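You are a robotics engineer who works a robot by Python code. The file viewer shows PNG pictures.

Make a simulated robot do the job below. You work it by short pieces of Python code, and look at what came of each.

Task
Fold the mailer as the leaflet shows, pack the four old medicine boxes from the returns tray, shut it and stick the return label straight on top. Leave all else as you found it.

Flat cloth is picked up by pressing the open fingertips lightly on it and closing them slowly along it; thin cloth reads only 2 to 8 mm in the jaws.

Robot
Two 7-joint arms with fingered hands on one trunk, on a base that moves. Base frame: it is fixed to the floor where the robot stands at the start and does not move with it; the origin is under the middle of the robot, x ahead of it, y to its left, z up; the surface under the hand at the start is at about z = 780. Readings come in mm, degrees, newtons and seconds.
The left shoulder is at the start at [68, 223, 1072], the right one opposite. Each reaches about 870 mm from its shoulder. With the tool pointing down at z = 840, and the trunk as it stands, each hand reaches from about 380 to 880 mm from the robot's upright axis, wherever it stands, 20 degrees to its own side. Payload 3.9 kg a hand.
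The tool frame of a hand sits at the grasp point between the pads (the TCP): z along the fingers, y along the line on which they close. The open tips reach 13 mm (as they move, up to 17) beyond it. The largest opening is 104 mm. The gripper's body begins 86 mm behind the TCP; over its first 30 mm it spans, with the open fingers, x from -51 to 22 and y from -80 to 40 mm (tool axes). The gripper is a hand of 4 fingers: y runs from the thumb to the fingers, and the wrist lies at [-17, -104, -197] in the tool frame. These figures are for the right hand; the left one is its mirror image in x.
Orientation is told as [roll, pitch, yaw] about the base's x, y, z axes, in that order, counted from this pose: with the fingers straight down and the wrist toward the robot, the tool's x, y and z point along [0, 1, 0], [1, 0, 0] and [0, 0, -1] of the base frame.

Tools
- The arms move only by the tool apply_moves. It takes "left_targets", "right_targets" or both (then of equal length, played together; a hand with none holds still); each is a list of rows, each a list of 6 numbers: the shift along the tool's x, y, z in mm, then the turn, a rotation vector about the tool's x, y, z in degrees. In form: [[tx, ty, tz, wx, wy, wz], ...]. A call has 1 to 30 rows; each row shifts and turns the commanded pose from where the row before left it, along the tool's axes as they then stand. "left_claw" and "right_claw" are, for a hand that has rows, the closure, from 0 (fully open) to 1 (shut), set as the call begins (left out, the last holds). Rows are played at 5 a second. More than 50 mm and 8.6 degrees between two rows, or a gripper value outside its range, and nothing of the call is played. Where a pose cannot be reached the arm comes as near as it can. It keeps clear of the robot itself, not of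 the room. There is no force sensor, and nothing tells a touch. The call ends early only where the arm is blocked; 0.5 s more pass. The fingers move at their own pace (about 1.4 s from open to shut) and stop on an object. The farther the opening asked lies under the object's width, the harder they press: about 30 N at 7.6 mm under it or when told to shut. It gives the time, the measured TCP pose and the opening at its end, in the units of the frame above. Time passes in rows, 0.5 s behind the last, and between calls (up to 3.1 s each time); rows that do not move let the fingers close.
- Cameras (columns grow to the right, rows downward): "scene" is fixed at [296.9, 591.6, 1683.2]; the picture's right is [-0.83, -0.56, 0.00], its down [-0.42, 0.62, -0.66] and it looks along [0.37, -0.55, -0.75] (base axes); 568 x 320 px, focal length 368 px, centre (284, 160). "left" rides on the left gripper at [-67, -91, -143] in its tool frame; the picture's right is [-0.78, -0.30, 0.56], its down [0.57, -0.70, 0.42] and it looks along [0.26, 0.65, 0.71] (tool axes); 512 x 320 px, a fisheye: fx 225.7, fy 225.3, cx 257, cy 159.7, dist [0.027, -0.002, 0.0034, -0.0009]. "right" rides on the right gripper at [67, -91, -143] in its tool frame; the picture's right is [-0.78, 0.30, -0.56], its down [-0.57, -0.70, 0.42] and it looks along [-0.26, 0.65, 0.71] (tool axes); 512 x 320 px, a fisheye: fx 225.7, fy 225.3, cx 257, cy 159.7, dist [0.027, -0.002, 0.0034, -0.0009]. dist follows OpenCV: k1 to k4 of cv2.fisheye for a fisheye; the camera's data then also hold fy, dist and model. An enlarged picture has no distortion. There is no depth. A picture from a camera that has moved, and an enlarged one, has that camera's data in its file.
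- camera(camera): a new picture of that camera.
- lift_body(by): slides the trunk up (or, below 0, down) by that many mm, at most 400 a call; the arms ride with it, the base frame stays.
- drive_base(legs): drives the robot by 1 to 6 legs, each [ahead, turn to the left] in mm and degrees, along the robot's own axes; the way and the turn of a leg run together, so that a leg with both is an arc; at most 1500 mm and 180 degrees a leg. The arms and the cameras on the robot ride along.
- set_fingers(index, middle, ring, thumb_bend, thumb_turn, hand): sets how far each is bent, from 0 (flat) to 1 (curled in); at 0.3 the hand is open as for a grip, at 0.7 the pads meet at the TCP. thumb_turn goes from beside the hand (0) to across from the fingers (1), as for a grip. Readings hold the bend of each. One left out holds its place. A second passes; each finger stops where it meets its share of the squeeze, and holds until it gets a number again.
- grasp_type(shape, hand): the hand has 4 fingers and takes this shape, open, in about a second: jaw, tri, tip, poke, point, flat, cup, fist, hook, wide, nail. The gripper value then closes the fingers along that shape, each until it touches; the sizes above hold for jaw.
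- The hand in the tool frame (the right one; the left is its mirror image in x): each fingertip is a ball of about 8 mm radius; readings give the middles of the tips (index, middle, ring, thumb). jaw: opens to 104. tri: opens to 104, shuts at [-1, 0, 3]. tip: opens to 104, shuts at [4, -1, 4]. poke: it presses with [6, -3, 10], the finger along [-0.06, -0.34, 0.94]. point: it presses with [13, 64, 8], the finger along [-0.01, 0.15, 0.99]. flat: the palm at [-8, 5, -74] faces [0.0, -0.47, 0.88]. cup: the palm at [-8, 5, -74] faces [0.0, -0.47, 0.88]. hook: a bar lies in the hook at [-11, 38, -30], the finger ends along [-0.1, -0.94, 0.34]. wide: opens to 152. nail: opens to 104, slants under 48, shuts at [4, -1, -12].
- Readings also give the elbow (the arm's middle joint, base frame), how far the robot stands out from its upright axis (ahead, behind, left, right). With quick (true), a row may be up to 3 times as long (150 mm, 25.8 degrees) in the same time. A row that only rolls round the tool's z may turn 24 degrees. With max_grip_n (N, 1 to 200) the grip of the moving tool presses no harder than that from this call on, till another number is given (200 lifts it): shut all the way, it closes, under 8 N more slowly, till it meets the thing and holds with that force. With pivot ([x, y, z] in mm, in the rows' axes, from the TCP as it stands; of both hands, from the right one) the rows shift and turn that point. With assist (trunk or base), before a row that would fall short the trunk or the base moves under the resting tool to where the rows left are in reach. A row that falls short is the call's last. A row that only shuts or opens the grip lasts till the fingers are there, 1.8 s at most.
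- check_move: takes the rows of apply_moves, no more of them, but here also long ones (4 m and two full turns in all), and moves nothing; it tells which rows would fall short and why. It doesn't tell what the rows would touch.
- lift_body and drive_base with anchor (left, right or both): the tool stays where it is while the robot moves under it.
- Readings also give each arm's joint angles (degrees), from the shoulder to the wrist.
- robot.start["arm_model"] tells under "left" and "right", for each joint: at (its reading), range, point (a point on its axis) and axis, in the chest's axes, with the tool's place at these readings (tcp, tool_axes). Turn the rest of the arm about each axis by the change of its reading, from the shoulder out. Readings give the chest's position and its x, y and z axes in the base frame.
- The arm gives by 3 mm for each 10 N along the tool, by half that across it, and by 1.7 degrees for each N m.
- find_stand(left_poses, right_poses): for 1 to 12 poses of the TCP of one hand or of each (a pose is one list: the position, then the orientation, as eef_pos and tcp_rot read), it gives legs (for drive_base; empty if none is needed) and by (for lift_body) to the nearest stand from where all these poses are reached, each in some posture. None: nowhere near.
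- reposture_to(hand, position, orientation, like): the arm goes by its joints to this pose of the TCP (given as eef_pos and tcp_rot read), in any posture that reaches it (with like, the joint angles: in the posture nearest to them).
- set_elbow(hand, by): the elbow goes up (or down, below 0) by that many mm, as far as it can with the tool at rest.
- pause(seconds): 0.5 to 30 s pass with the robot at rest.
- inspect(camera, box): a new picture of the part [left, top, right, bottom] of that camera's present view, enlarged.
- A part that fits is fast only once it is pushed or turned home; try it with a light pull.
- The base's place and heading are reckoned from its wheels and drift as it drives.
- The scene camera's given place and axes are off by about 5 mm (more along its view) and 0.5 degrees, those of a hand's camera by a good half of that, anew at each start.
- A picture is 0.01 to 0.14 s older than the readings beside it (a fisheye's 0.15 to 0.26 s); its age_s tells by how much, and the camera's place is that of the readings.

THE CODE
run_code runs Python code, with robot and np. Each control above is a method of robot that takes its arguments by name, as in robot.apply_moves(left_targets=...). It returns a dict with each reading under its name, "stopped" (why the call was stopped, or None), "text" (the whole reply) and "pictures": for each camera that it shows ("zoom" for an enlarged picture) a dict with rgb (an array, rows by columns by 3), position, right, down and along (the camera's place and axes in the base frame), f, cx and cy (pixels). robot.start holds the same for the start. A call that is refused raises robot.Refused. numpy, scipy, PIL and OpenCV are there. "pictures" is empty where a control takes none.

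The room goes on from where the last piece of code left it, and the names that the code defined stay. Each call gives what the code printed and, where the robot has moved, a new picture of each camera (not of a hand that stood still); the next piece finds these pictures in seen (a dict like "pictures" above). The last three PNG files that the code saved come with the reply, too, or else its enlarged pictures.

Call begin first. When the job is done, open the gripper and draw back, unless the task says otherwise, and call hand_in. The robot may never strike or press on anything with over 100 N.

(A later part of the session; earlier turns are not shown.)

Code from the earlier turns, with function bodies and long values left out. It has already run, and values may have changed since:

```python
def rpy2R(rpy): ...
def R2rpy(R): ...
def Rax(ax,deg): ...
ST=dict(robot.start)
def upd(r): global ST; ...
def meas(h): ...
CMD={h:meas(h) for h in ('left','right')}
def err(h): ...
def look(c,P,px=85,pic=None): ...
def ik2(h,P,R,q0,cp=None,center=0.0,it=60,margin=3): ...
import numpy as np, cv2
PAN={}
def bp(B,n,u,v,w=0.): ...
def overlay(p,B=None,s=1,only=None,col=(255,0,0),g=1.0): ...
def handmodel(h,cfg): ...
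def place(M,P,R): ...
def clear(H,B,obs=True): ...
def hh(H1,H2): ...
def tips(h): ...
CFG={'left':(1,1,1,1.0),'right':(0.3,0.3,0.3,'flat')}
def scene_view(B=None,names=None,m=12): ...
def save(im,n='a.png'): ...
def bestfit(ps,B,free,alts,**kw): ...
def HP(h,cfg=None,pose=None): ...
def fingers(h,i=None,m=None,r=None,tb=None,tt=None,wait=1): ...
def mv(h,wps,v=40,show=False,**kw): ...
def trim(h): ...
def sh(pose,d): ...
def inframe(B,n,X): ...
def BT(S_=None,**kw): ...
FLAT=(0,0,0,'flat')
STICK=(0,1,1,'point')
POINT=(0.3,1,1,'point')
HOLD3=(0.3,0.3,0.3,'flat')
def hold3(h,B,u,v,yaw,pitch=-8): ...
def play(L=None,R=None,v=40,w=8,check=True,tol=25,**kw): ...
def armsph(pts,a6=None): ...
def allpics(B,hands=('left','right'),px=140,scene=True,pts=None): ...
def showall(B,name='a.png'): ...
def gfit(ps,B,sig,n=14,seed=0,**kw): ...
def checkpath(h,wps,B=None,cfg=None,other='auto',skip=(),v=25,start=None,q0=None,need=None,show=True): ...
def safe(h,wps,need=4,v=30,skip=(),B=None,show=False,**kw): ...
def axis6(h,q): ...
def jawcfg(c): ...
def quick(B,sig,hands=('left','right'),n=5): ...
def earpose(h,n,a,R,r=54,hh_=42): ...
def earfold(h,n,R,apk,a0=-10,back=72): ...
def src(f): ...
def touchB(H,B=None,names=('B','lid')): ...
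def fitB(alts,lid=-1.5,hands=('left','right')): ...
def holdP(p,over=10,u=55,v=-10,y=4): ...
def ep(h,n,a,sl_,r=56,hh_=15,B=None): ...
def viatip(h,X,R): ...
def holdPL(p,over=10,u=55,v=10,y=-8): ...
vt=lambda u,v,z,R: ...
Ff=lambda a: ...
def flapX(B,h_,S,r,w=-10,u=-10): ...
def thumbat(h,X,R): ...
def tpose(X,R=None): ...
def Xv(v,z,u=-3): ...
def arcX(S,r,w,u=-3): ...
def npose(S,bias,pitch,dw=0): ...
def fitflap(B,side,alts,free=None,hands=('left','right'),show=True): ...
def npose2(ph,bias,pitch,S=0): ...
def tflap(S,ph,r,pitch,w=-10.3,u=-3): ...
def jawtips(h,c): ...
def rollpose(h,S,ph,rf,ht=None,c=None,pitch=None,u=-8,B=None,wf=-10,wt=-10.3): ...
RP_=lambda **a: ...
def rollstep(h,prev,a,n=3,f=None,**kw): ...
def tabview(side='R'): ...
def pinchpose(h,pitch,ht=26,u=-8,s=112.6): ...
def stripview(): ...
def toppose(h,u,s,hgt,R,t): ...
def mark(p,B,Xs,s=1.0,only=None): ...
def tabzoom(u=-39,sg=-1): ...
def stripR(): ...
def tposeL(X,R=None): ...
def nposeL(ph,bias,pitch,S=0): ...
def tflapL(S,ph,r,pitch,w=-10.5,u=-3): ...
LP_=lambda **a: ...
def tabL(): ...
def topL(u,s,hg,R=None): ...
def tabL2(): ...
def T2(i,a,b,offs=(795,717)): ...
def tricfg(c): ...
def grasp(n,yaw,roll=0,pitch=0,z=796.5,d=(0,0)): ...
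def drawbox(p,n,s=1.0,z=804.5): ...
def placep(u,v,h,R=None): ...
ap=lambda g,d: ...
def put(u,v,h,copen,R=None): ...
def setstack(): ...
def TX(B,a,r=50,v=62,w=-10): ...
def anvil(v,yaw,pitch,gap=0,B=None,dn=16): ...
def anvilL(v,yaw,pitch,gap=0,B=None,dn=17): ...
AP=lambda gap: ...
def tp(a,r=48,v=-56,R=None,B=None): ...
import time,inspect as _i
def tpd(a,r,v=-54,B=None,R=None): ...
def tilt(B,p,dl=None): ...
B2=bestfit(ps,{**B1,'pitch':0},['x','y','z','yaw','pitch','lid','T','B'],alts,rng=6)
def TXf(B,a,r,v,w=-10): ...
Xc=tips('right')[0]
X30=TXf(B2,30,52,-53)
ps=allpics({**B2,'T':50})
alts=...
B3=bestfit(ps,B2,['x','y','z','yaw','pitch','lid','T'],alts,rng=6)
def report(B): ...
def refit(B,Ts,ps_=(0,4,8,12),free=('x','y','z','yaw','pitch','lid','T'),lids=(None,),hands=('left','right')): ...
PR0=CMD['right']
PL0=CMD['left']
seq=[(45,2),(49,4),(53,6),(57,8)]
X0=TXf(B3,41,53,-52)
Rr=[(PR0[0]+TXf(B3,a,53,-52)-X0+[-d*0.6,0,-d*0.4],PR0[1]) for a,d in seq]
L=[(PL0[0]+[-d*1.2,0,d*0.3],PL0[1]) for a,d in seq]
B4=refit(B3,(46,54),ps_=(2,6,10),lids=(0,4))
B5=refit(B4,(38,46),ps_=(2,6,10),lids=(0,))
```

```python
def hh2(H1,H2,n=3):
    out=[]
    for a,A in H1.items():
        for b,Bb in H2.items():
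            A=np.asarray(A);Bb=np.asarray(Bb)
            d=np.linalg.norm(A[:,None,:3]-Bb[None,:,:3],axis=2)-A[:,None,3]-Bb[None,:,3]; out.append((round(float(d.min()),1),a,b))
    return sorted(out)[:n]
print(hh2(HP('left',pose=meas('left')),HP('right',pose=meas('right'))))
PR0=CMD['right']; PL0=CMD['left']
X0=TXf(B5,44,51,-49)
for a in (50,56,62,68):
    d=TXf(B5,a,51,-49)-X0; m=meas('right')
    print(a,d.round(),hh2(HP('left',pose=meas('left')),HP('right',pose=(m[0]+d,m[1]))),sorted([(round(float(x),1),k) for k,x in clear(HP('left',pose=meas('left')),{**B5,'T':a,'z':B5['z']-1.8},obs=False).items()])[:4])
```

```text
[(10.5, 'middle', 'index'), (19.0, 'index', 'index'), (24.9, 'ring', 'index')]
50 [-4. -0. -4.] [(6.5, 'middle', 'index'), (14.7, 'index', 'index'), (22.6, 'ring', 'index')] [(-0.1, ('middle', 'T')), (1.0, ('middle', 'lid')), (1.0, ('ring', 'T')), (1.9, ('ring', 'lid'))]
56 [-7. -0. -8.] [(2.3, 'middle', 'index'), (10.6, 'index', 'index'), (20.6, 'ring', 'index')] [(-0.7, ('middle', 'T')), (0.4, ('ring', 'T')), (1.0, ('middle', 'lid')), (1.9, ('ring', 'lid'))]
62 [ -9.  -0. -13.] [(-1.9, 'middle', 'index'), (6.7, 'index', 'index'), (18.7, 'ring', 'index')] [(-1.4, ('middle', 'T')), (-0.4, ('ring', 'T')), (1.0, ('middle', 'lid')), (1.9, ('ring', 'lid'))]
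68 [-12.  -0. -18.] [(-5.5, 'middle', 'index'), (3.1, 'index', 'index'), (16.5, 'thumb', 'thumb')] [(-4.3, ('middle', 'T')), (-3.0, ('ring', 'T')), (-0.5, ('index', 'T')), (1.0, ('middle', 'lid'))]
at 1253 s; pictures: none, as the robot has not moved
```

```python
Rr=[(PR0[0]+TXf(B5,a,51,-49)-X0,PR0[1]) for a in (49,54,59,63)]
mv('right',Rr,v=15)
B6=refit(B5,(50,58),ps_=(6,10,14),lids=(0,)); showall(B6); report(B6)
```

```text
fit {'x': 622.17, 'y': -104.85, 'z': 798.99, 'yaw': -0.77, 'pitch': 13.65, 'lid': 27.12, 'T': 61.95} med res 0.49 {'T': 67, 'DL': 13, 'BER': 18, 'IR': 24, 'DR': 31, 'base': 8, 'F': 24, 'SL': 2, 'IL': 9, 'FER': 1, 'SR': 3}
R tip in T [346.6 -58.    0.8] [ 622.7 -162.9 1000.4] L in lid [array([274.8, -58.9,  16.1]), array([277.3, -29.5,  15.1])]
left [[-16.3, 94.6, -24.2], [11.2, 100.8, -15.4], [39.5, 96.0, -21.9]] [array([-1.1,  2.4, -3.1]), array([ 0.5, -0.1,  0.1])]
right [[16.0, 95.5, -24.6], [-11.3, -7.5, -55.4], [-29.4, -9.8, -61.3]] [array([ 3. , -2.9,  3.7]), array([ 0.3, -0.2, -0.8])]
at 1255 s; pictures: scene, right, left, a.png
```

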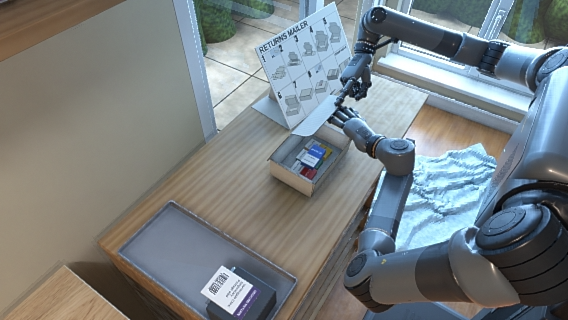

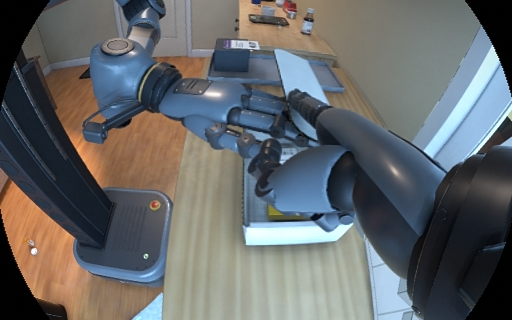

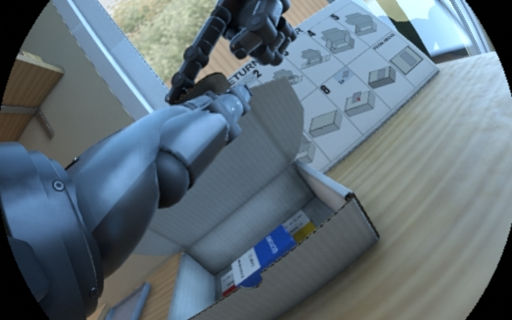

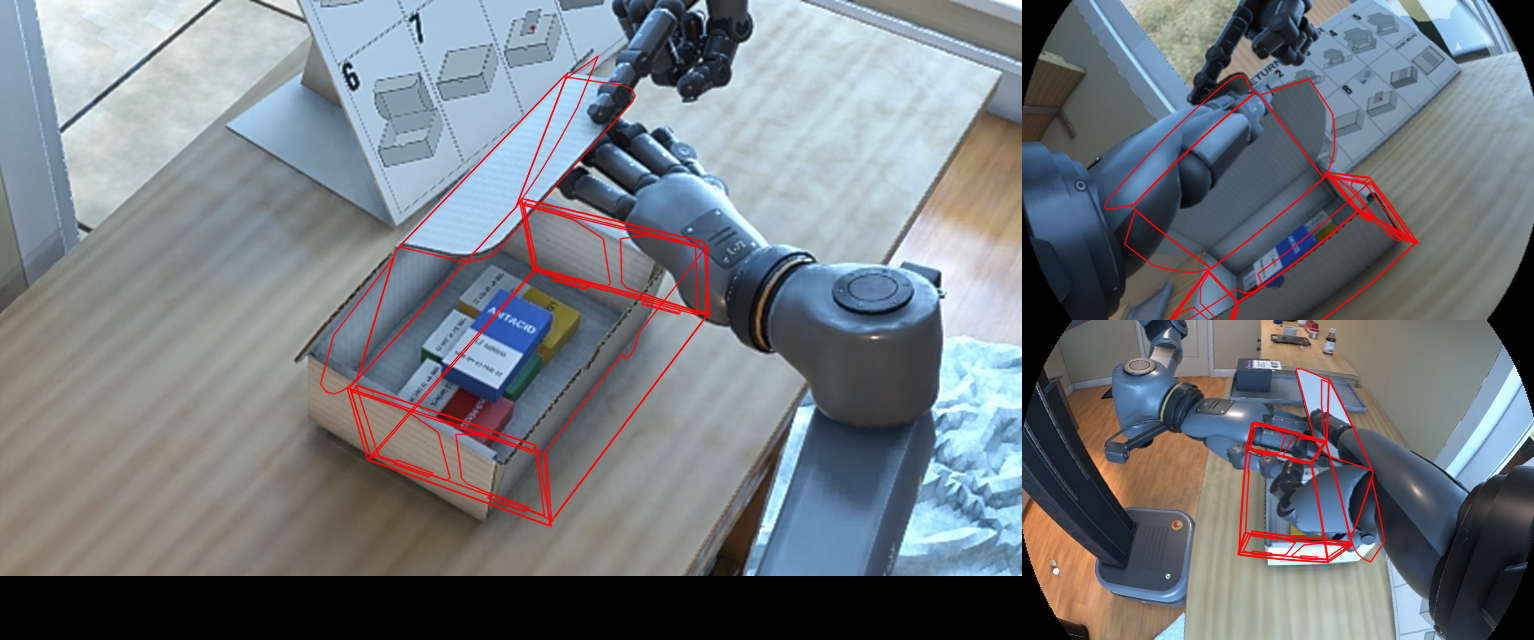

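```python
sv=scene_view({**B6,'x':660,'pitch':0,'z':784})
B0={**B5,'x':660,'pitch':0,'z':784.1,'lid':32,'T':45}
ps=allpics(B0)
alts=[{'x':x,'pitch':p,'z':784.1+74*abs(np.sin(np.radians(p))),'lid':np.degrees(np.arcsin((x+77-668+p*1.2)/145))+p+2,'T':t} for x in (650,660,670) for p in (-6,0,6) for t in (40,48)]
B6=bestfit(ps,B0,['x','y','z','yaw','pitch','lid','T'],alts,rng=8)
B6=gfit(ps,B6,{'x':3,'y':3,'z':2,'yaw':2,'pitch':3,'roll':2,'lid':3,'T':3},n=10)
showall(B6); report(B6)
```

```text
fit {'x': 671.97, 'y': -107.61, 'z': 787.74, 'yaw': -1.29, 'pitch': -3.48, 'lid': 24.28, 'T': 44.59} med res 0.44 {'F': 66, 'T': 57, 'DL': 22, 'FER': 23, 'BER': 7, 'IR': 44, 'DR': 44, 'base': 16, 'FEL': 7, 'BEL': 1, 'SL': 15, 'IL': 2, 'SR': 25}
fit {'x': 671.67, 'y': -106.0, 'z': 788.1, 'yaw': -1.03, 'pitch': -3.35, 'roll': 0.52, 'lid': 23.42, 'T': 48.83} med res 0.45 {'F': 65, 'T': 57, 'DL': 29, 'FER': 22, 'BER': 7, 'IR': 45, 'DR': 45, 'base': 18, 'FEL': 3, 'SL': 15, 'IL': 1, 'SR': 25}
R tip in T [346.  -55.8   2.4] [ 622.7 -162.9 1000.4] L in lid [array([277.3, -56.7,  19.1]), array([279.3, -27.4,  17.8])]
left [[-16.3, 94.6, -24.2], [11.2, 100.8, -15.4], [39.5, 96.0, -21.9]] [array([-1.1,  2.4, -3.1]), array([ 0.5, -0.1,  0.1])]
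right [[16.0, 95.5, -24.6], [-11.3, -7.5, -55.4], [-29.4, -9.8, -61.3]] [array([ 3. , -2.9,  3.7]), array([ 0.3, -0.2, -0.8])]
at 1255 s; pictures: a.png
```

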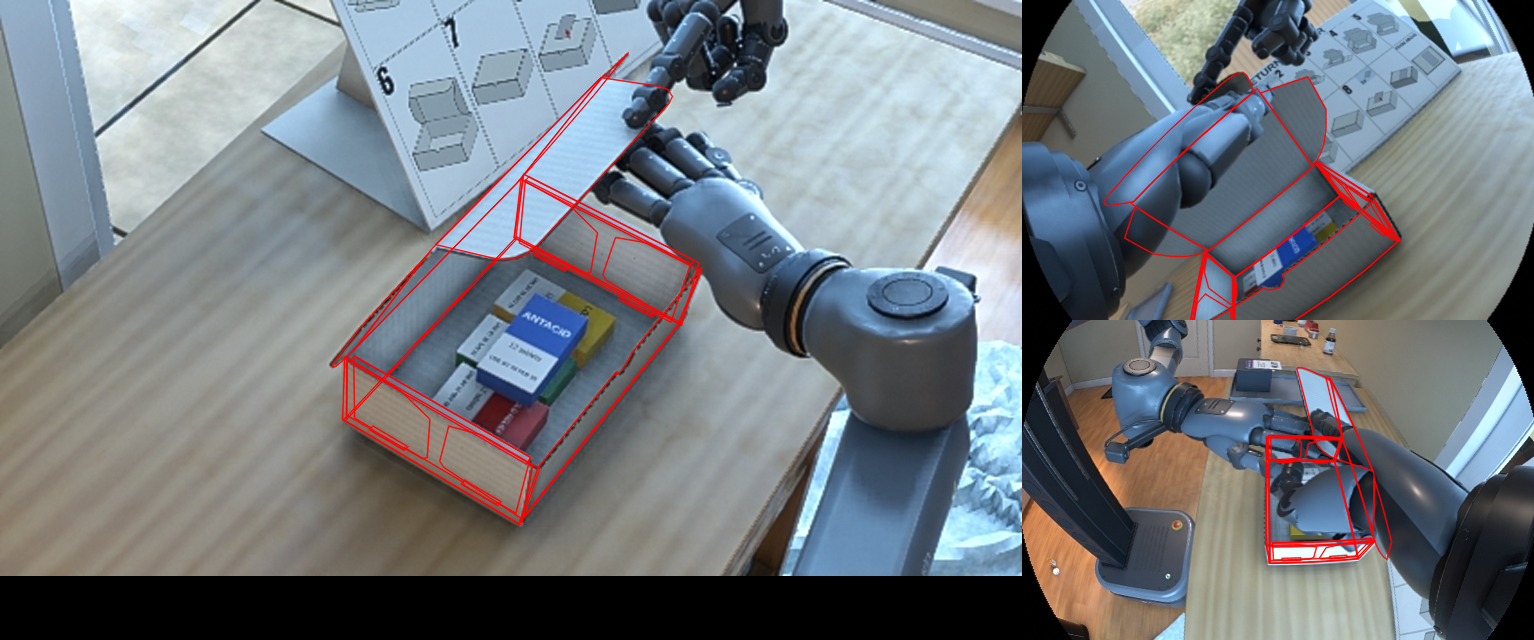

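```python
P0,R0=CMD['right']; PL0=CMD['left']
wpR=[(P0+d,R0) for d in ([2,0,6],[5,0,14],[10,0,26],[20,0,42],[35,0,60],[50,0,85])]
wpL=[(PL0[0]+d,PL0[1]) for d in ([0,0,-2],[0,0,-4],[0,0,-6],[-2,0,-8],[-6,0,-10],[-15,0,-12])]
checkpath('right',wpR,B=BT({**B6,'lid':10,'T':22,'pitch':0,'roll':0}))
play(L=wpL,R=wpR,v=15,show=False)
B0={**B6,'pitch':0,'roll':0,'z':784.1,'lid':12,'T':24}
ps=allpics(B0)
B7=bestfit(ps,B0,['x','y','yaw','lid','T','B'],[{'x':x,'lid':l,'T':t} for x in (668,674) for l in (6,11,16) for t in (18,26)],rng=8)
showall(B7); report(B7)
```

```text
right path: ik 0.0 margin 16 j2 58 hh -1 | index/T 32@5 ring/T 33@5 middle/T 37@5 palm/T 47@2 thumb/T 57@5 of 6
fit {'x': 663.44, 'y': -110.44, 'yaw': 1.69, 'lid': 8.23, 'T': 27.07, 'B': 88.37} med res 0.50 {'T': 45, 'DL': 40, 'BER': 13, 'SR': 25, 'IR': 31, 'DR': 67, 'F': 92, 'FEL': 14, 'SL': 20, 'IL': 17, 'FER': 7, 'base': 11, 'BEL': 10}
R tip in T [470.2 -85.4  41. ] [ 589.1 -198.  1122.1] L in lid [array([236.1,  46.9, 103.1]), array([235.2,  53.7, 131.4])]
left [[-16.3, 94.6, -24.2], [11.2, 105.7, -19.1], [38.1, 94.6, -19.7]] [array([0.2, 0.6, 1.3]), array([-13.4,  22.4,  70.5])]
right [[16.0, 95.5, -24.6], [-11.3, -7.5, -55.4], [-29.4, -9.8, -61.3]] [array([1.5, 0.3, 1. ]), array([25.2, 17.8, 68.2])]
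at 1257 s; pictures: scene, right, left, a.png
```

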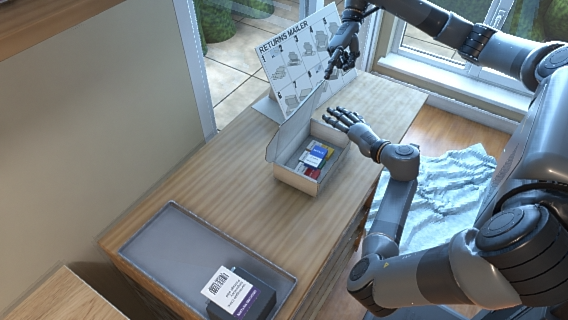

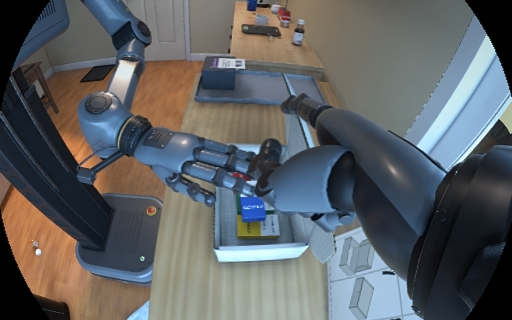

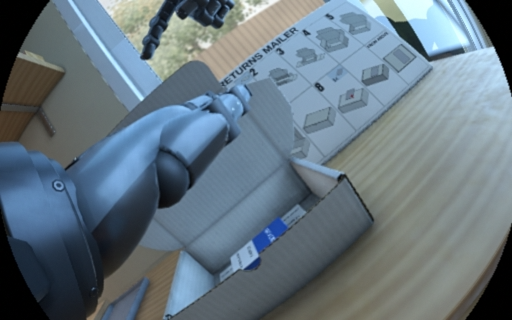

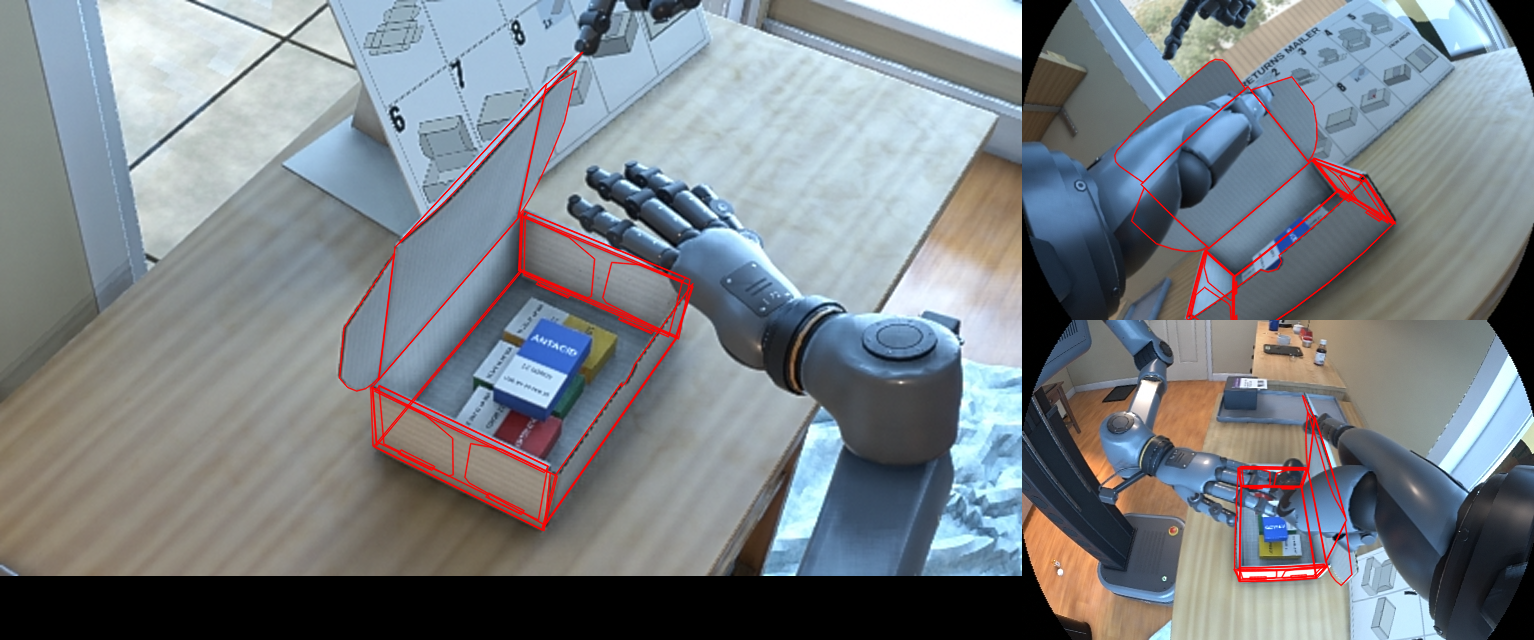

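```python
R0=np.array([[0,1,0],[1,0,0],[0,0,-1.]])
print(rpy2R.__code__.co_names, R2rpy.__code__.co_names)
print(err('left'),err('right'),R2rpy(CMD['left'][1]),R2rpy(CMD['right'][1]))
BX={k:v for k,v in B7.items() if k not in('pitch','roll')}; setstack()
import types
# names that helper functions read as globals
used=set()
for n,f in list(globals().items()):
    if isinstance(f,types.FunctionType):
        def walk(c):
            for x in c.co_names: used.add(x)
            for k in c.co_consts:
                if isinstance(k,types.CodeType): walk(k)
        walk(f.__code__)
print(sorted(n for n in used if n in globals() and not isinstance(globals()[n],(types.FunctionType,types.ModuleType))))
print(STICK,HOLD3,POINT,FLAT)
M=handmodel('right',STICK)
for k,v in M.items(): print(k,np.round(v,0).tolist() if k in('index','thumb') else len(v))
```

```text
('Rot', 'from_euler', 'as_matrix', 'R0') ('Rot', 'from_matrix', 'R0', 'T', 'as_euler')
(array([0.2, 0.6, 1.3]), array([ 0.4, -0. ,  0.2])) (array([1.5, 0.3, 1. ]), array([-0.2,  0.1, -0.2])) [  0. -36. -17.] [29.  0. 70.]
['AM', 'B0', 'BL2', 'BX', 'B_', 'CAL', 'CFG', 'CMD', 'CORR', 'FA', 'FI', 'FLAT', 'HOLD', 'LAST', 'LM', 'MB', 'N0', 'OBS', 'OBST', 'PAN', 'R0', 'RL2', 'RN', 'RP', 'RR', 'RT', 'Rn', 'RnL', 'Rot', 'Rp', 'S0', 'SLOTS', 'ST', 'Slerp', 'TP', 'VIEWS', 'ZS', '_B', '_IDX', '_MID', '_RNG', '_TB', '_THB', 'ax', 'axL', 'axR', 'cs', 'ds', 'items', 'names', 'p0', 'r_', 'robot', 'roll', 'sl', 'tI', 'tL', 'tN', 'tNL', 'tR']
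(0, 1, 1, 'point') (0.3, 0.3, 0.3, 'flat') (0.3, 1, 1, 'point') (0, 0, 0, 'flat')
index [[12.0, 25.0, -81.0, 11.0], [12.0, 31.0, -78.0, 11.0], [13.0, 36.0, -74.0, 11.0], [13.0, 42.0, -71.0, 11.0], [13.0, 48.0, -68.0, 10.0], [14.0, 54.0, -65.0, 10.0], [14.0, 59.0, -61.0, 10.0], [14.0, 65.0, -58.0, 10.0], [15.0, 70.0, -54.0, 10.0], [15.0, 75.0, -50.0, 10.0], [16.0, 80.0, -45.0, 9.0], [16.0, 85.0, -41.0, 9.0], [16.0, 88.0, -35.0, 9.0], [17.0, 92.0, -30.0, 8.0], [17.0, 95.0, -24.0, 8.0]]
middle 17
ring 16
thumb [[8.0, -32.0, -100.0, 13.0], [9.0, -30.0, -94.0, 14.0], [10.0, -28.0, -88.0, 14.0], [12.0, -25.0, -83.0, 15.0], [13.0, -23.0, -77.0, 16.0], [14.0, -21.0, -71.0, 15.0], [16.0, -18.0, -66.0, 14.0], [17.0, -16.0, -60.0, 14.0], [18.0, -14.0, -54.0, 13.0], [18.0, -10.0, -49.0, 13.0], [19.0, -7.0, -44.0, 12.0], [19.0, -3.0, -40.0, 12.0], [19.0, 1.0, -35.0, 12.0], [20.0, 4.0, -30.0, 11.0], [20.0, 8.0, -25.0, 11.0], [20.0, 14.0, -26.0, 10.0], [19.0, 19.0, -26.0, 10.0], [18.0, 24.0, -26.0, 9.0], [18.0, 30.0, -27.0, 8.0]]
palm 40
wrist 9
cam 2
at 1257 s; pictures: none, as the robot has not moved
```

```python
print({k:(np.round(v,1).tolist() if hasattr(v,'__len__') and not isinstance(v,str) else v) for k,v in PAN['DR'].items()})
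print({k:(np.round(v,1).tolist() if hasattr(v,'__len__') and not isinstance(v,str) else v) for k,v in PAN['T'].items()})
p=look('right',bp(BX,'base',0,20,30),px=150)
im=overlay(p,None,1.3)
pts=[bp(BX,'base',u,v,h_) for u,v,h_ in [(-40,30,20),(40,30,20),(40,80,20),(-40,80,20),(-25,42,41),(19,42,41),(19,-42,41),(-25,-42,41)]]
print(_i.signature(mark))
def tops(H,Bs,skip=(),n=4):
    w={}
    for B in Bs:
        for k,d in clear(H,B).items():
            if k[1] in skip: continue
            w[k]=min(w.get(k,99),float(d))
    return sorted([(round(d,1),k) for k,d in w.items()])[:n]
Bs=[BT(lid=l,T=t) for l in (0,15) for t in (30,60,90,120,150)]
for u,v,hgt,yaw,pit in [(-15,60,20,-90,-8),(-15,60,20,-70,-8),(-20,60,20,-70,-20),(-10,20,41,-50,-20),(-10,10,41,-30,-20),(-35,111.5,69,-90,-8)]:
    P,R=hold3('left',BT(),u,v,yaw,pit); P=P+[0,0,hgt]
    q,e,_,mg=ik2('left',P,R,np.array(ST['left_joint angles']),center=0.1,it=80)
    print((u,v,hgt,yaw,pit),P.round(),round(e,1),np.round(q),tops(HP('left',HOLD3,(P,R)),Bs,skip=('stack',)))
save(np.hstack([im,overlay(scene_view(BX),None,im.shape[0]/scene_view(BX)['rgb'].shape[0])[:im.shape[0]]]) if False else im,'a.png')
```

```text
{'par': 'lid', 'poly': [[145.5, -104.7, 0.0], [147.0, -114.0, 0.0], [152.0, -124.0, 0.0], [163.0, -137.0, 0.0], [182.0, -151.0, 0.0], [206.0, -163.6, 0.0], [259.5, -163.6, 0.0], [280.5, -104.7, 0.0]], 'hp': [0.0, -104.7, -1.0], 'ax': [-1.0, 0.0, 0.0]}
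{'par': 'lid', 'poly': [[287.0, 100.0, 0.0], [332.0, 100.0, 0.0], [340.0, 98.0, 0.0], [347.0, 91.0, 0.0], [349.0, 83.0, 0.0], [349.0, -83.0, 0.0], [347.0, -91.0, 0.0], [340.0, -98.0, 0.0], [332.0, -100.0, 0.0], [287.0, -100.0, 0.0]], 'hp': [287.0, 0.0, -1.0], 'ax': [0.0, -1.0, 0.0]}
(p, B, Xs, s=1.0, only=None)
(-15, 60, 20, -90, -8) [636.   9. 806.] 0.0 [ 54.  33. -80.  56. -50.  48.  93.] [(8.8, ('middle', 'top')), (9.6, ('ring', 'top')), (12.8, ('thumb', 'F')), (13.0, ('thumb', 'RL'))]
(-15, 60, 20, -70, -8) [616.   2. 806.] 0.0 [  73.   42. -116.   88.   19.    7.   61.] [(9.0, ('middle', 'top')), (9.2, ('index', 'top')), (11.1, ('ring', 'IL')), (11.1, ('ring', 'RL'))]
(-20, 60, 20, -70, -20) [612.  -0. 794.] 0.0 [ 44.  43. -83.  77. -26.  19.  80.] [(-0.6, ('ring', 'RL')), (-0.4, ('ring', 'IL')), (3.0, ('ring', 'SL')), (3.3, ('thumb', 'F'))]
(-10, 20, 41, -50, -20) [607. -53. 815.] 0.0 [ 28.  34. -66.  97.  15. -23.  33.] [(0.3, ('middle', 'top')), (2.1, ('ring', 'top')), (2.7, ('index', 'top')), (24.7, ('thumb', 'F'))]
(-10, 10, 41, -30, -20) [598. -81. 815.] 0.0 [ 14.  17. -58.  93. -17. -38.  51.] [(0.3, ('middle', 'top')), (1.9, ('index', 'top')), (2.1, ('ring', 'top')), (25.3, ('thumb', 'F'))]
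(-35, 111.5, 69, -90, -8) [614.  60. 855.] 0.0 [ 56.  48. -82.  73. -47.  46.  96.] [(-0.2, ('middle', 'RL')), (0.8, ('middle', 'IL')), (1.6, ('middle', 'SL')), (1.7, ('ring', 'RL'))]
at 1257 s; pictures: a.png
```

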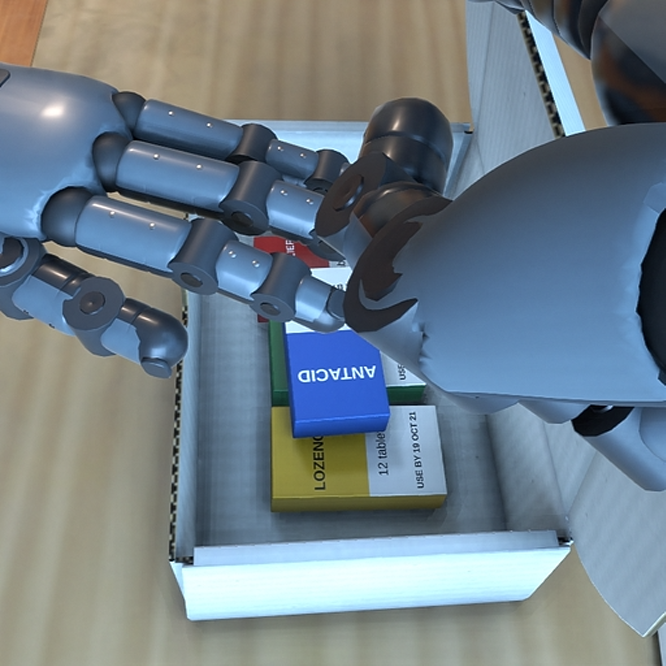

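```python
BP={**BX,'x':625,'yaw':0,'y':-108}
PH=hold3('left',BT(BP),-35,111.5,-90,-8); PH=(PH[0]+[0,0,69],PH[1]); HLh=HP('left',HOLD3,PH)
MS=handmodel('right',STICK)
def seat(B,R,v=-30,L=18,gap=0):
    """index lies across the tuck's free edge, its tip L (in x) beyond the edge; lowered till it touches"""
    E=bp(B,'T',349,v,-2); P=E+[L,0,60]-R@MS['index'][-1,:3]
    for k in range(12):
        d=clear({'index':place(MS,P,R)['index']},B,obs=False)[('index','T')]-gap
        P=P-[0,0,d*0.9]
    return P,R
q=np.array(ST['right_joint angles'])
for rpy in ([0,-35,35],[15,-35,35],[0,-35,50],[15,-30,45]):
    R=rpy2R(rpy); qq=q; print(rpy)
    for t,l in ((27,10),(50,12),(75,10),(100,8),(125,5),(148,3)):
        B=BT(BP,T=t,lid=l); P,_=seat(B,R); qq,e,_,mg=ik2('right',P,R,qq,center=0.1,it=80); H=place(MS,P,R); H['arm']=armsph(*axis6('right',qq))
        print('  ',t,P.round(),inframe(B,'T',P+R@MS['index'][-1,:3]).round(),round(e,1),np.round(qq),'hh %.0f'%hh(H,HLh),[(round(float(d)),k) for d,k in sorted([(d,k) for k,d in clear(H,B).items() if k!=('index','T')])[:2]])
```

```text
[0, -35, 35]
   27 [ 620. -189.  970.] [339. -30. -17.] 0.0 [-10.  58. -17. 127.  45. -18.   4.] hh 185 [(12, ('ring', 'T')), (16, ('middle', 'T'))]
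   50 [ 597. -189.  949.] [334. -30. -11.] 0.0 [-13.  63. -23. 126.  24.  -8.  25.] hh 176 [(17, ('ring', 'T')), (17, ('middle', 'T'))]
   75 [ 594. -189.  932.] [332. -30. -10.] 0.0 [-13.  63. -26. 122.   9.  -4.  37.] hh 166 [(15, ('middle', 'T')), (17, ('ring', 'T'))]
   100 [ 601. -189.  916.] [328. -30. -10.] 0.0 [-11.  61. -29. 117.   3.  -1.  42.] hh 159 [(11, ('middle', 'T')), (14, ('ring', 'T'))]
   125 [ 619. -189.  906.] [320. -30. -10.] 0.0 [ -6.  60. -31. 113.   3.  -1.  43.] hh 160 [(6, ('middle', 'T')), (9, ('ring', 'T'))]
   148 [ 641. -189.  913.] [300. -30. -10.] 0.0 [ -1.  61. -34. 111.   6.  -1.  42.] hh 169 [(4, ('ring', 'T')), (6, ('index', 'lid'))]
[15, -35, 35]
   27 [ 618. -182.  968.] [339. -30. -17.] 0.0 [ -7.  35.   1. 121.  81. -48. -30.] hh 186 [(11, ('ring', 'T')), (13, ('middle', 'T'))]
   50 [ 595. -182.  947.] [334. -30. -12.] 0.0 [-12.  32.   2. 123.  81. -48. -34.] hh 177 [(15, ('middle', 'T')), (18, ('ring', 'T'))]
   75 [ 592. -182.  929.] [332. -30. -10.] 0.0 [-13.  30.   2. 121.  82. -48. -38.] hh 166 [(13, ('middle', 'T')), (17, ('ring', 'T'))]
   100 [ 598. -182.  913.] [328. -30. -10.] 0.0 [-12.  29.   1. 118.  82. -48. -41.] hh 159 [(10, ('middle', 'T')), (15, ('ring', 'T'))]
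   125 [ 617. -182.  903.] [320. -30. -10.] 0.0 [ -8.  28.   0. 113.  82. -49. -42.] hh 160 [(5, ('middle', 'T')), (10, ('ring', 'T'))]
   148 [ 638. -182.  910.] [300. -30. -10.] 0.0 [ -4.  28.   0. 110.  82. -49. -41.] hh 170 [(-3, ('ring', 'T')), (1, ('middle', 'T'))]
[0, -35, 50]
   27 [ 635. -198.  969.] [339. -30. -17.] 0.0 [ -3.  35.   3. 117.  83. -53. -45.] hh 196 [(1, ('ring', 'T')), (2, ('middle', 'T'))]
   50 [ 612. -198.  949.] [333. -30. -11.] 0.0 [ -8.  32.   4. 119.  84. -54. -48.] hh 176 [(6, ('middle', 'T')), (9, ('ring', 'T'))]
   75 [ 609. -198.  932.] [332. -30. -10.] 0.0 [ -9.  31.   4. 118.  84. -53. -51.] hh 166 [(5, ('middle', 'T')), (10, ('ring', 'T'))]
   100 [ 615. -198.  916.] [328. -30. -10.] 0.0 [ -8.  30.   3. 115.  84. -53. -54.] hh 159 [(1, ('middle', 'T')), (9, ('ring', 'T'))]
   125 [ 633. -198.  906.] [320. -30. -10.] 0.0 [ -4.  29.   2. 110.  84. -54. -55.] hh 160 [(-4, ('middle', 'T')), (6, ('ring', 'T'))]
   148 [ 655. -198.  913.] [300. -30. -10.] 0.0 [ -0.  29.   2. 107.  84. -54. -55.] hh 172 [(-6, ('middle', 'T')), (0, ('ring', 'T'))]
[15, -30, 45]
   27 [ 622. -194.  970.] [337. -30. -16.] 0.0 [  1.  36.   4. 113.  89. -62. -35.] hh 195 [(3, ('middle', 'T')), (4, ('ring', 'T'))]
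   50 [ 599. -194.  951.] [333. -30. -10.] 0.0 [ -4.  35.   4. 116.  88. -62. -38.] hh 176 [(6, ('middle', 'T')), (12, ('ring', 'T'))]
   75 [ 595. -194.  935.] [332. -30. -10.] 0.0 [ -5.  34.   4. 115.  88. -62. -40.] hh 166 [(5, ('middle', 'T')), (13, ('ring', 'T'))]
   100 [ 602. -194.  919.] [328. -30. -10.] 0.0 [ -4.  33.   3. 112.  88. -61. -43.] hh 159 [(2, ('middle', 'T')), (11, ('ring', 'T'))]
   125 [ 620. -194.  909.] [320. -30. -10.] 0.0 [ -1.  31.   2. 107.  88. -62. -44.] hh 160 [(-2, ('middle', 'T')), (7, ('ring', 'T'))]
   148 [ 642. -194.  916.] [300. -30. -10.] 0.0 [  4.  31.   2. 103.  87. -62. -44.] hh 172 [(-3, ('middle', 'T')), (-1, ('ring', 'T'))]
at 1257 s; pictures: none, as the robot has not moved
```

```python
RE=rpy2R([0,-32,28])
Pseat,_=seat(BT(BP,T=27,lid=8),RE)
Pc=CMD['right']
safe('right',[(Pc[0]+[-10,0,25],Pc[1]),(Pseat+[0,0,70],RE)],v=40)
print(ST['right_joint angles'],err('right'))
def holdwall(h,B,u=-35,gap=0):
    sg=1 if h=='left' else -1
    P,R=hold3(h,BT(B),u,111.5*sg,-90*sg+B['yaw'],-8); return P+[0,0,69+gap],R
Pc=CMD['left']; W=holdwall('left',BX,gap=45)
safe('left',[(Pc[0]+[-20,60,15],Pc[1]),(W[0]+[-10,10,25],W[1])],v=40,need=8)
fingers('left',.3,.3,.3); CFG['left']=HOLD3
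safe('left',[holdwall('left',BX,gap=18)],v=25); trim('left')
print(ST['left_joint angles'],err('left'),ST['left_fingertips'])
B8=quick(BX,{'x':2,'y':2,'yaw':1,'lid':2,'T':2},n=3); showall(B8)
print([inframe(BT(B8),'base',t).round(1) for t in tips('left')])
```

```text
right path: ik 0.0 margin 7 j2 62 hh 74 | ring/T 45@0 middle/T 48@0 index/T 48@0 thumb/T 69@0 palm/T 84@0 of 10
[-8.3, 48.3, -7.6, 136.9, 35.9, -40.8, 13.5] (array([ 2.2, -2.3,  1.2]), array([-0. ,  0.1,  0.1]))
left path: ik 0.0 margin 24 j2 60 hh 70 | ring/T 53@10 ring/lid 55@11 ring/DL 64@14 middle/T 65@7 middle/lid 67@0 of 16
left path: ik 0.0 margin 29 j2 56 hh 192 | middle/RL 18@3 middle/IL 19@3 middle/SL 19@3 index/RL 20@3 ring/RL 20@3 of 3
[90.8, 46.9, -132.0, 88.4, 17.2, 31.1, 59.1] (array([ 0.6,  1.2, -0.7]), array([ 0.2,  0.1, -0. ])) [[-11.6, 59.2, 3.0], [10.6, 60.5, 4.0], [35.8, 60.2, 0.5], [-41.6, 55.4, -46.4]]
fit {'x': 661.47, 'y': -110.15, 'yaw': 2.11, 'lid': 8.0, 'T': 26.26} med res 0.71 {'T': 89, 'DL': 66, 'FER': 20, 'BER': 17, 'SR': 17, 'IR': 58, 'DR': 83, 'base': 44, 'F': 80, 'FEL': 47, 'SL': 36, 'IL': 55, 'BEL': 33}
[array([-54. , 113.8,  96.1]), array([-31.9, 112.1,  93.9]), array([ -6.6, 112.4,  95.7]), array([-80.8, 124.7, 146.3])]
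at 1268 s; pictures: scene, right, left, a.png
```

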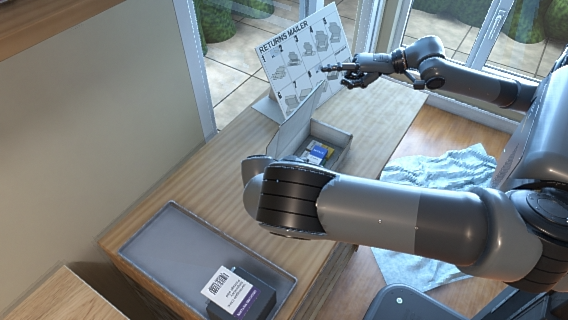

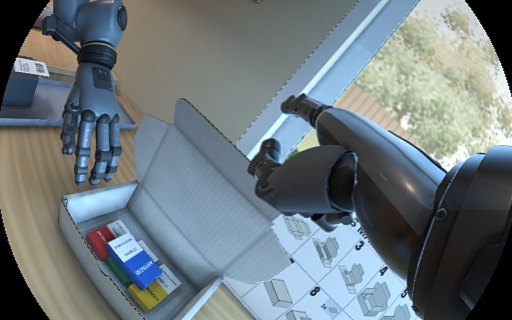

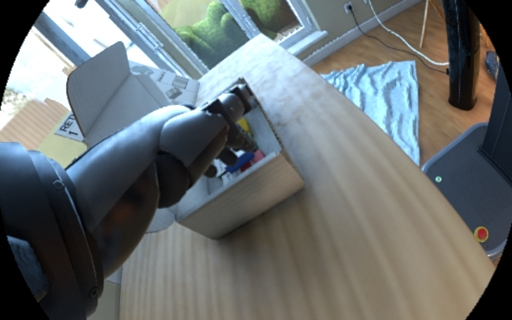

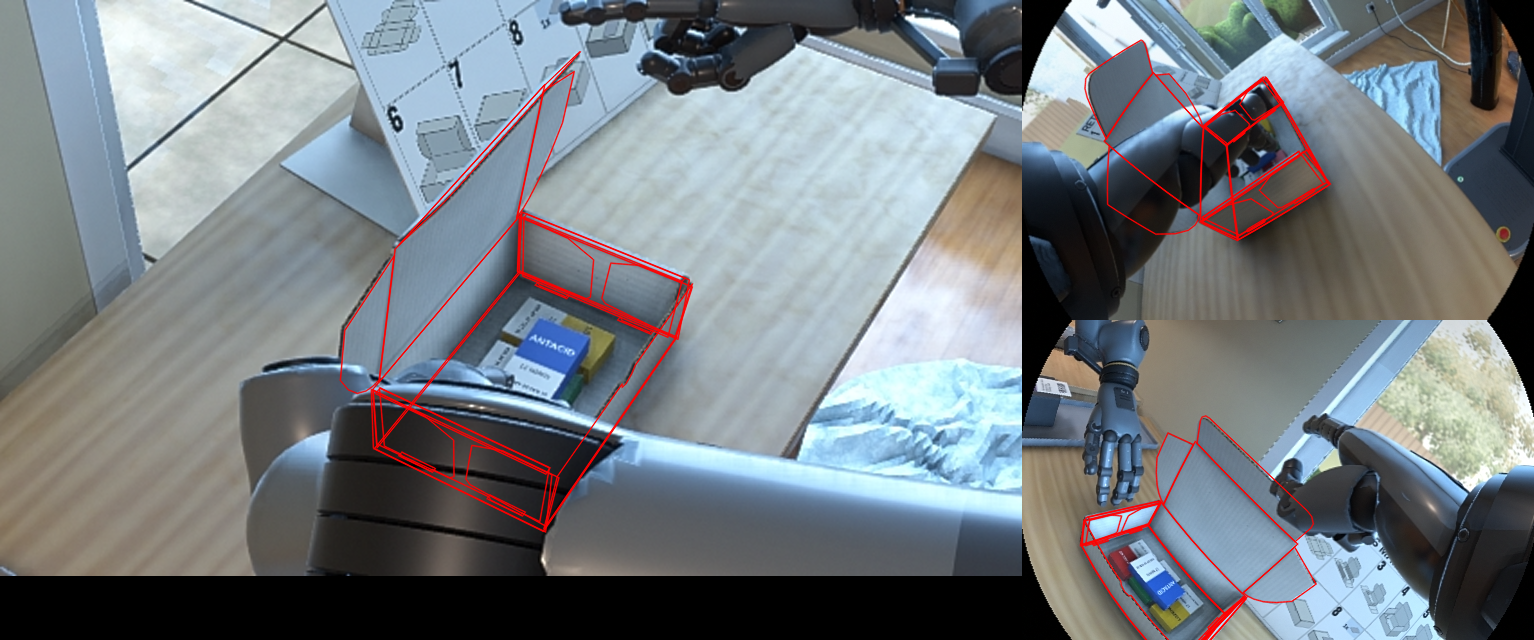

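```python
BX=dict(B8); setstack()
upd(robot.set_elbow(hand='left',by=-130)); print(ST['left_joint angles'],err('left'))
trim('left')
W=holdwall('left',BX,gap=0); mv('left',[holdwall('left',BX,gap=6)],v=20); print(err('left'),[inframe(BT(),'base',t).round(1) for t in tips('left')[:3]])
mv('left',[holdwall('left',BX,gap=-6)],v=12); print(err('left'),[inframe(BT(),'base',t).round(1) for t in tips('left')[:3]])
BP={**BX,'x':625,'y':-110,'yaw':1}
mv('left',[holdwall('left',BP,gap=-6)],v=12); print(err('left'))
B9=quick(BP,{'x':4,'y':4,'yaw':3,'lid':2,'T':2},n=8); showall(B9)
print([inframe(BT(B9),'base',t).round(1) for t in tips('left')])
```

```text
[54.0, 50.1, -76.5, 76.2, -52.9, 47.5, 100.8] (array([ 2. ,  3.3, -0.2]), array([ 0. , -0.1, -0.2]))
(array([-0.2, -1.2, -1.5]), array([0.1, 0. , 0.3])) [array([-57.5, 111.3,  83.4]), array([-35.4, 109.8,  81.2]), array([-10. , 110.5,  83.1])]
(array([-1.8, -1. ,  2. ]), array([-0.5, -0.4,  0.6])) [array([-58.8, 111.6,  75.4]), array([-36.1, 109.9,  74.1]), array([-11.3, 111.1,  75.5])]
(array([ 1. , -0.5,  1.7]), array([-0.7, -0.5,  0.8]))
fit {'x': 642.21, 'y': -103.05, 'yaw': 7.95, 'lid': 6.91, 'T': 29.08} med res 0.86 {'F': 73, 'T': 65, 'DL': 43, 'FER': 24, 'BER': 19, 'SR': 26, 'IR': 84, 'DR': 65, 'base': 56, 'SL': 47, 'FEL': 16, 'BEL': 24, 'IL': 54}
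[array([-59.8, 113.4,  75.3]), array([-38. , 110.4,  74.3]), array([-12.7, 107.3,  75.5]), array([-85.8, 127.8, 125. ])]
at 1273 s; pictures: scene, left, a.png
```

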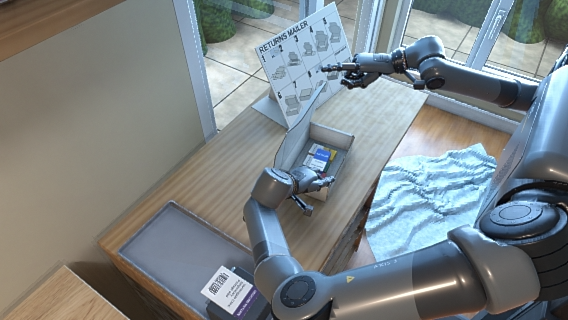

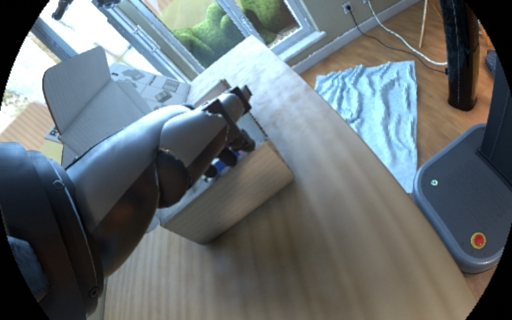

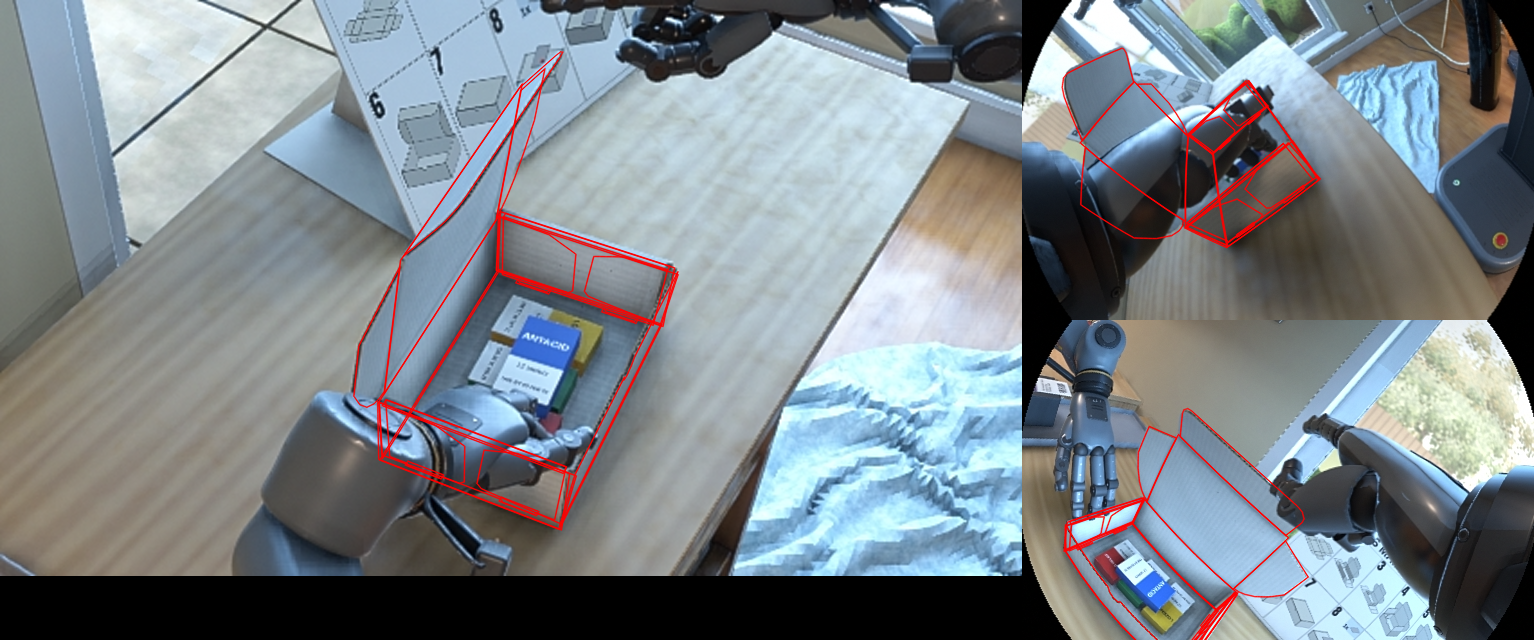

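```python
BX={**B9,'lid':8,'T':27}; setstack()
mv('left',[sh(CMD['left'],[0,0,12]) if False else (CMD['left'][0]+[0,0,12],CMD['left'][1])],v=15)
BX=quick(BX,{'x':2,'y':2,'yaw':1,'lid':2,'T':2},n=3)
mv('left',[holdwall('left',BX,gap=5)],v=15); print(err('left'),[inframe(BT(),'base',t).round(1) for t in tips('left')[:3]])
mv('left',[holdwall('left',BX,gap=-11)],v=12); print(err('left'),[inframe(BT(),'base',t).round(1) for t in tips('left')[:3]])
RE=rpy2R([0,-32,28+BX['yaw']])
def seat(B,R,v=-30,L=18,gap=0):
    E=bp(B,'T',349,v,-2); P=E+Rax('z',B['yaw'])@[L,0,60]-R@MS['index'][-1,:3]
    for k in range(12):
        d=clear({'index':place(MS,P,R)['index']},B,obs=False)[('index','T')]-gap
        P=P-[0,0,d*0.9]
    return P,R
safe('right',[seat(BT(),RE,gap=30,L=20),seat(BT(),RE,gap=10,L=20)],v=25); trim('right')
print(ST['right_joint angles'],err('right'))
BX=quick(BX,{'x':2,'y':2,'yaw':1,'lid':2,'T':2},n=3); showall(BX); report(BX)
```

```text
fit {'x': 642.69, 'y': -104.3, 'yaw': 8.21, 'lid': 6.87, 'T': 29.6} med res 0.73 {'F': 72, 'T': 67, 'DL': 39, 'FER': 24, 'BER': 19, 'SR': 24, 'IR': 83, 'DR': 59, 'base': 52, 'SL': 49, 'FEL': 37, 'BEL': 20, 'IL': 53}
(array([-0.7,  0.8, -0.5]), array([ 0.2, -0.3,  0.4])) [array([-57.7, 113.4,  83.2]), array([-34.6, 113.2,  81.4]), array([-10.2, 112.7,  83.2])]
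(array([-1.3, -0.8,  6. ]), array([-1.3, -0.7,  0.4])) [array([-58.6, 112.4,  76.9]), array([-36.6, 110.1,  73.6]), array([-11.1, 111.4,  75.5])]
right path: ik 0.0 margin 10 j2 64 hh 192 | middle/T 7@3 ring/T 8@4 index/T 10@5 thumb/T 20@3 palm/T 43@5 of 5
[-1.7, 53.3, -16.4, 124.0, 50.1, -28.5, -0.1] (array([ 0.7,  2.4, -1.2]), array([-0.2, -0. , -0.1]))
fit {'x': 644.4, 'y': -105.74, 'yaw': 9.04, 'lid': 8.29, 'T': 23.82} med res 0.72 {'T': 69, 'DL': 57, 'FER': 22, 'BER': 20, 'SR': 17, 'IR': 62, 'DR': 68, 'base': 39, 'F': 74, 'SL': 44, 'FEL': 16, 'BEL': 27, 'IL': 34}
R tip in T [345.2 -27.5 -22.2] [ 696.4 -125.3 1053.9] L in lid [array([162. , 110. , 108.3]), array([160.4, 113.3,  84. ])]
left [[-11.7, 53.9, 4.0], [11.1, 63.6, 3.3], [35.2, 60.4, 0.1]] [array([-0.2, -0.5,  5.3]), array([-1.3, -0.5,  0.4])]
right [[16.0, 95.5, -24.6], [-11.3, -7.5, -55.4], [-29.4, -9.8, -61.3]] [array([ 0.7,  2.4, -1.2]), array([-0.2, -0. , -0.1])]
at 1279 s; pictures: scene, right, left, a.png
```

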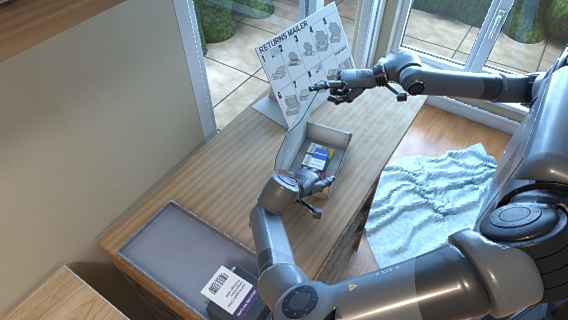

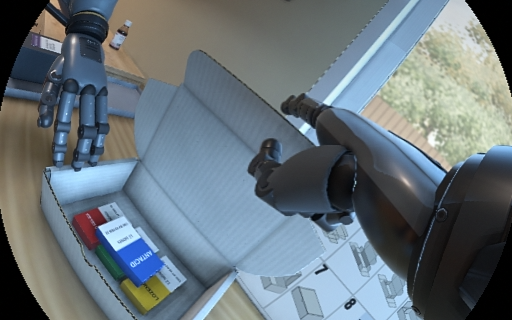

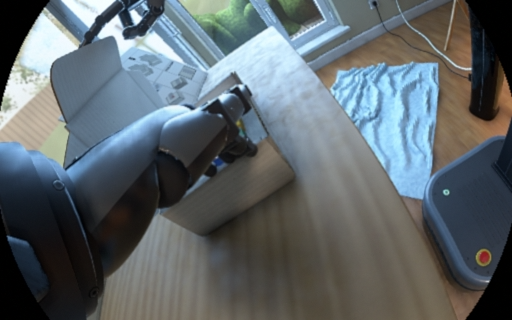

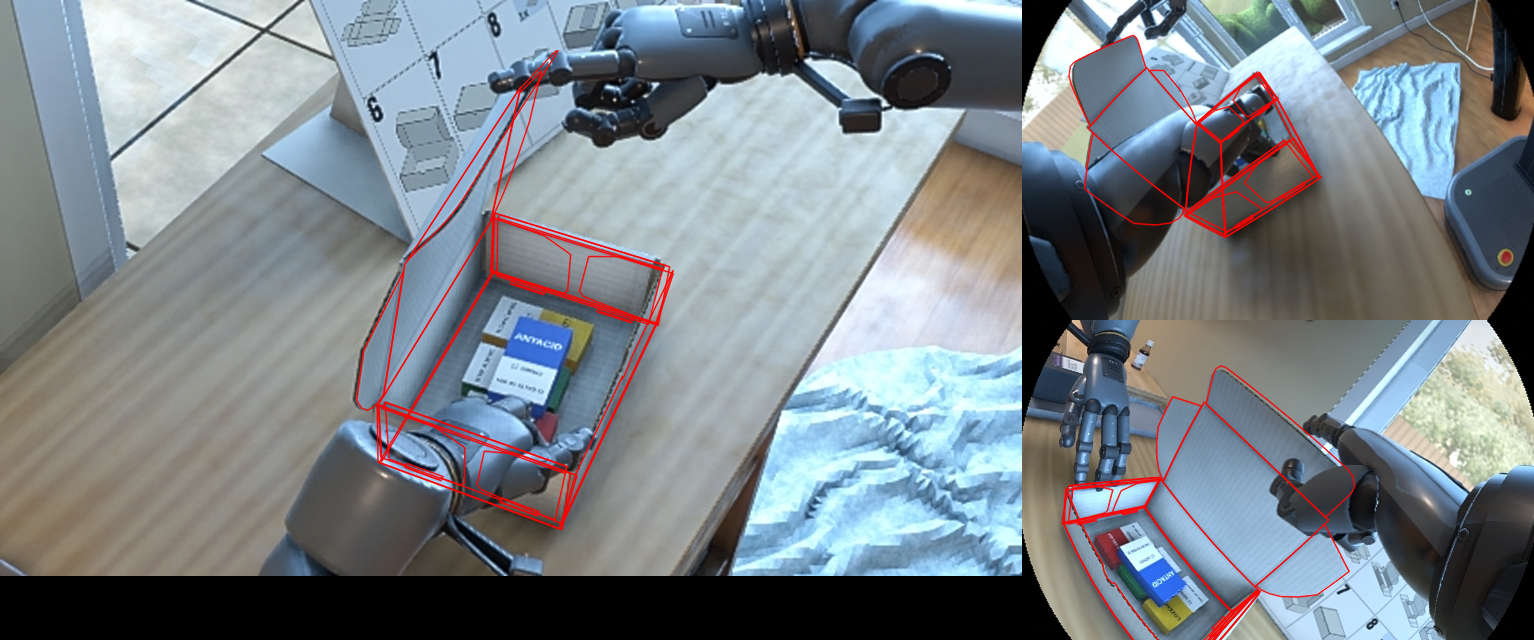

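```python
ps=allpics(BX)
Bq=bestfit(ps,BX,['x','y','z','yaw','roll','lid','T'],[{'roll':r,'z':784.1+115*abs(np.sin(np.radians(r))),'yaw':y} for r in (0,-2,-4) for y in (8,11)],rng=8)
showall(Bq); report(Bq); print([inframe({**Bq,'z':Bq['z']-1.8},'base',t).round(1) for t in tips('left')[:3]])
```

```text
fit {'x': 644.75, 'y': -106.73, 'z': 783.13, 'yaw': 8.83, 'roll': -0.57, 'lid': 8.36, 'T': 23.25} med res 0.70 {'T': 68, 'DL': 54, 'FER': 23, 'BER': 18, 'SR': 16, 'IR': 71, 'DR': 65, 'base': 40, 'F': 74, 'SL': 43, 'FEL': 21, 'BEL': 26, 'IL': 40}
R tip in T [345.9 -29.  -22.2] [ 696.4 -125.3 1053.9] L in lid [array([164.2, 110.2, 108.6]), array([162.7, 113.5,  84.4])]
left [[-11.7, 53.9, 4.0], [11.1, 63.6, 3.3], [35.2, 60.4, 0.1]] [array([-0.2, -0.5,  5.3]), array([-1.3, -0.5,  0.4])]
right [[16.0, 95.5, -24.6], [-11.3, -7.5, -55.4], [-29.4, -9.8, -61.3]] [array([ 0.7,  2.4, -1.2]), array([-0.2, -0. , -0.1])]
[array([-58. , 119.9,  75. ]), array([-35.2, 110.2,  75.9]), array([-10.9, 113.5,  77.2])]
at 1279 s; pictures: a.png
```

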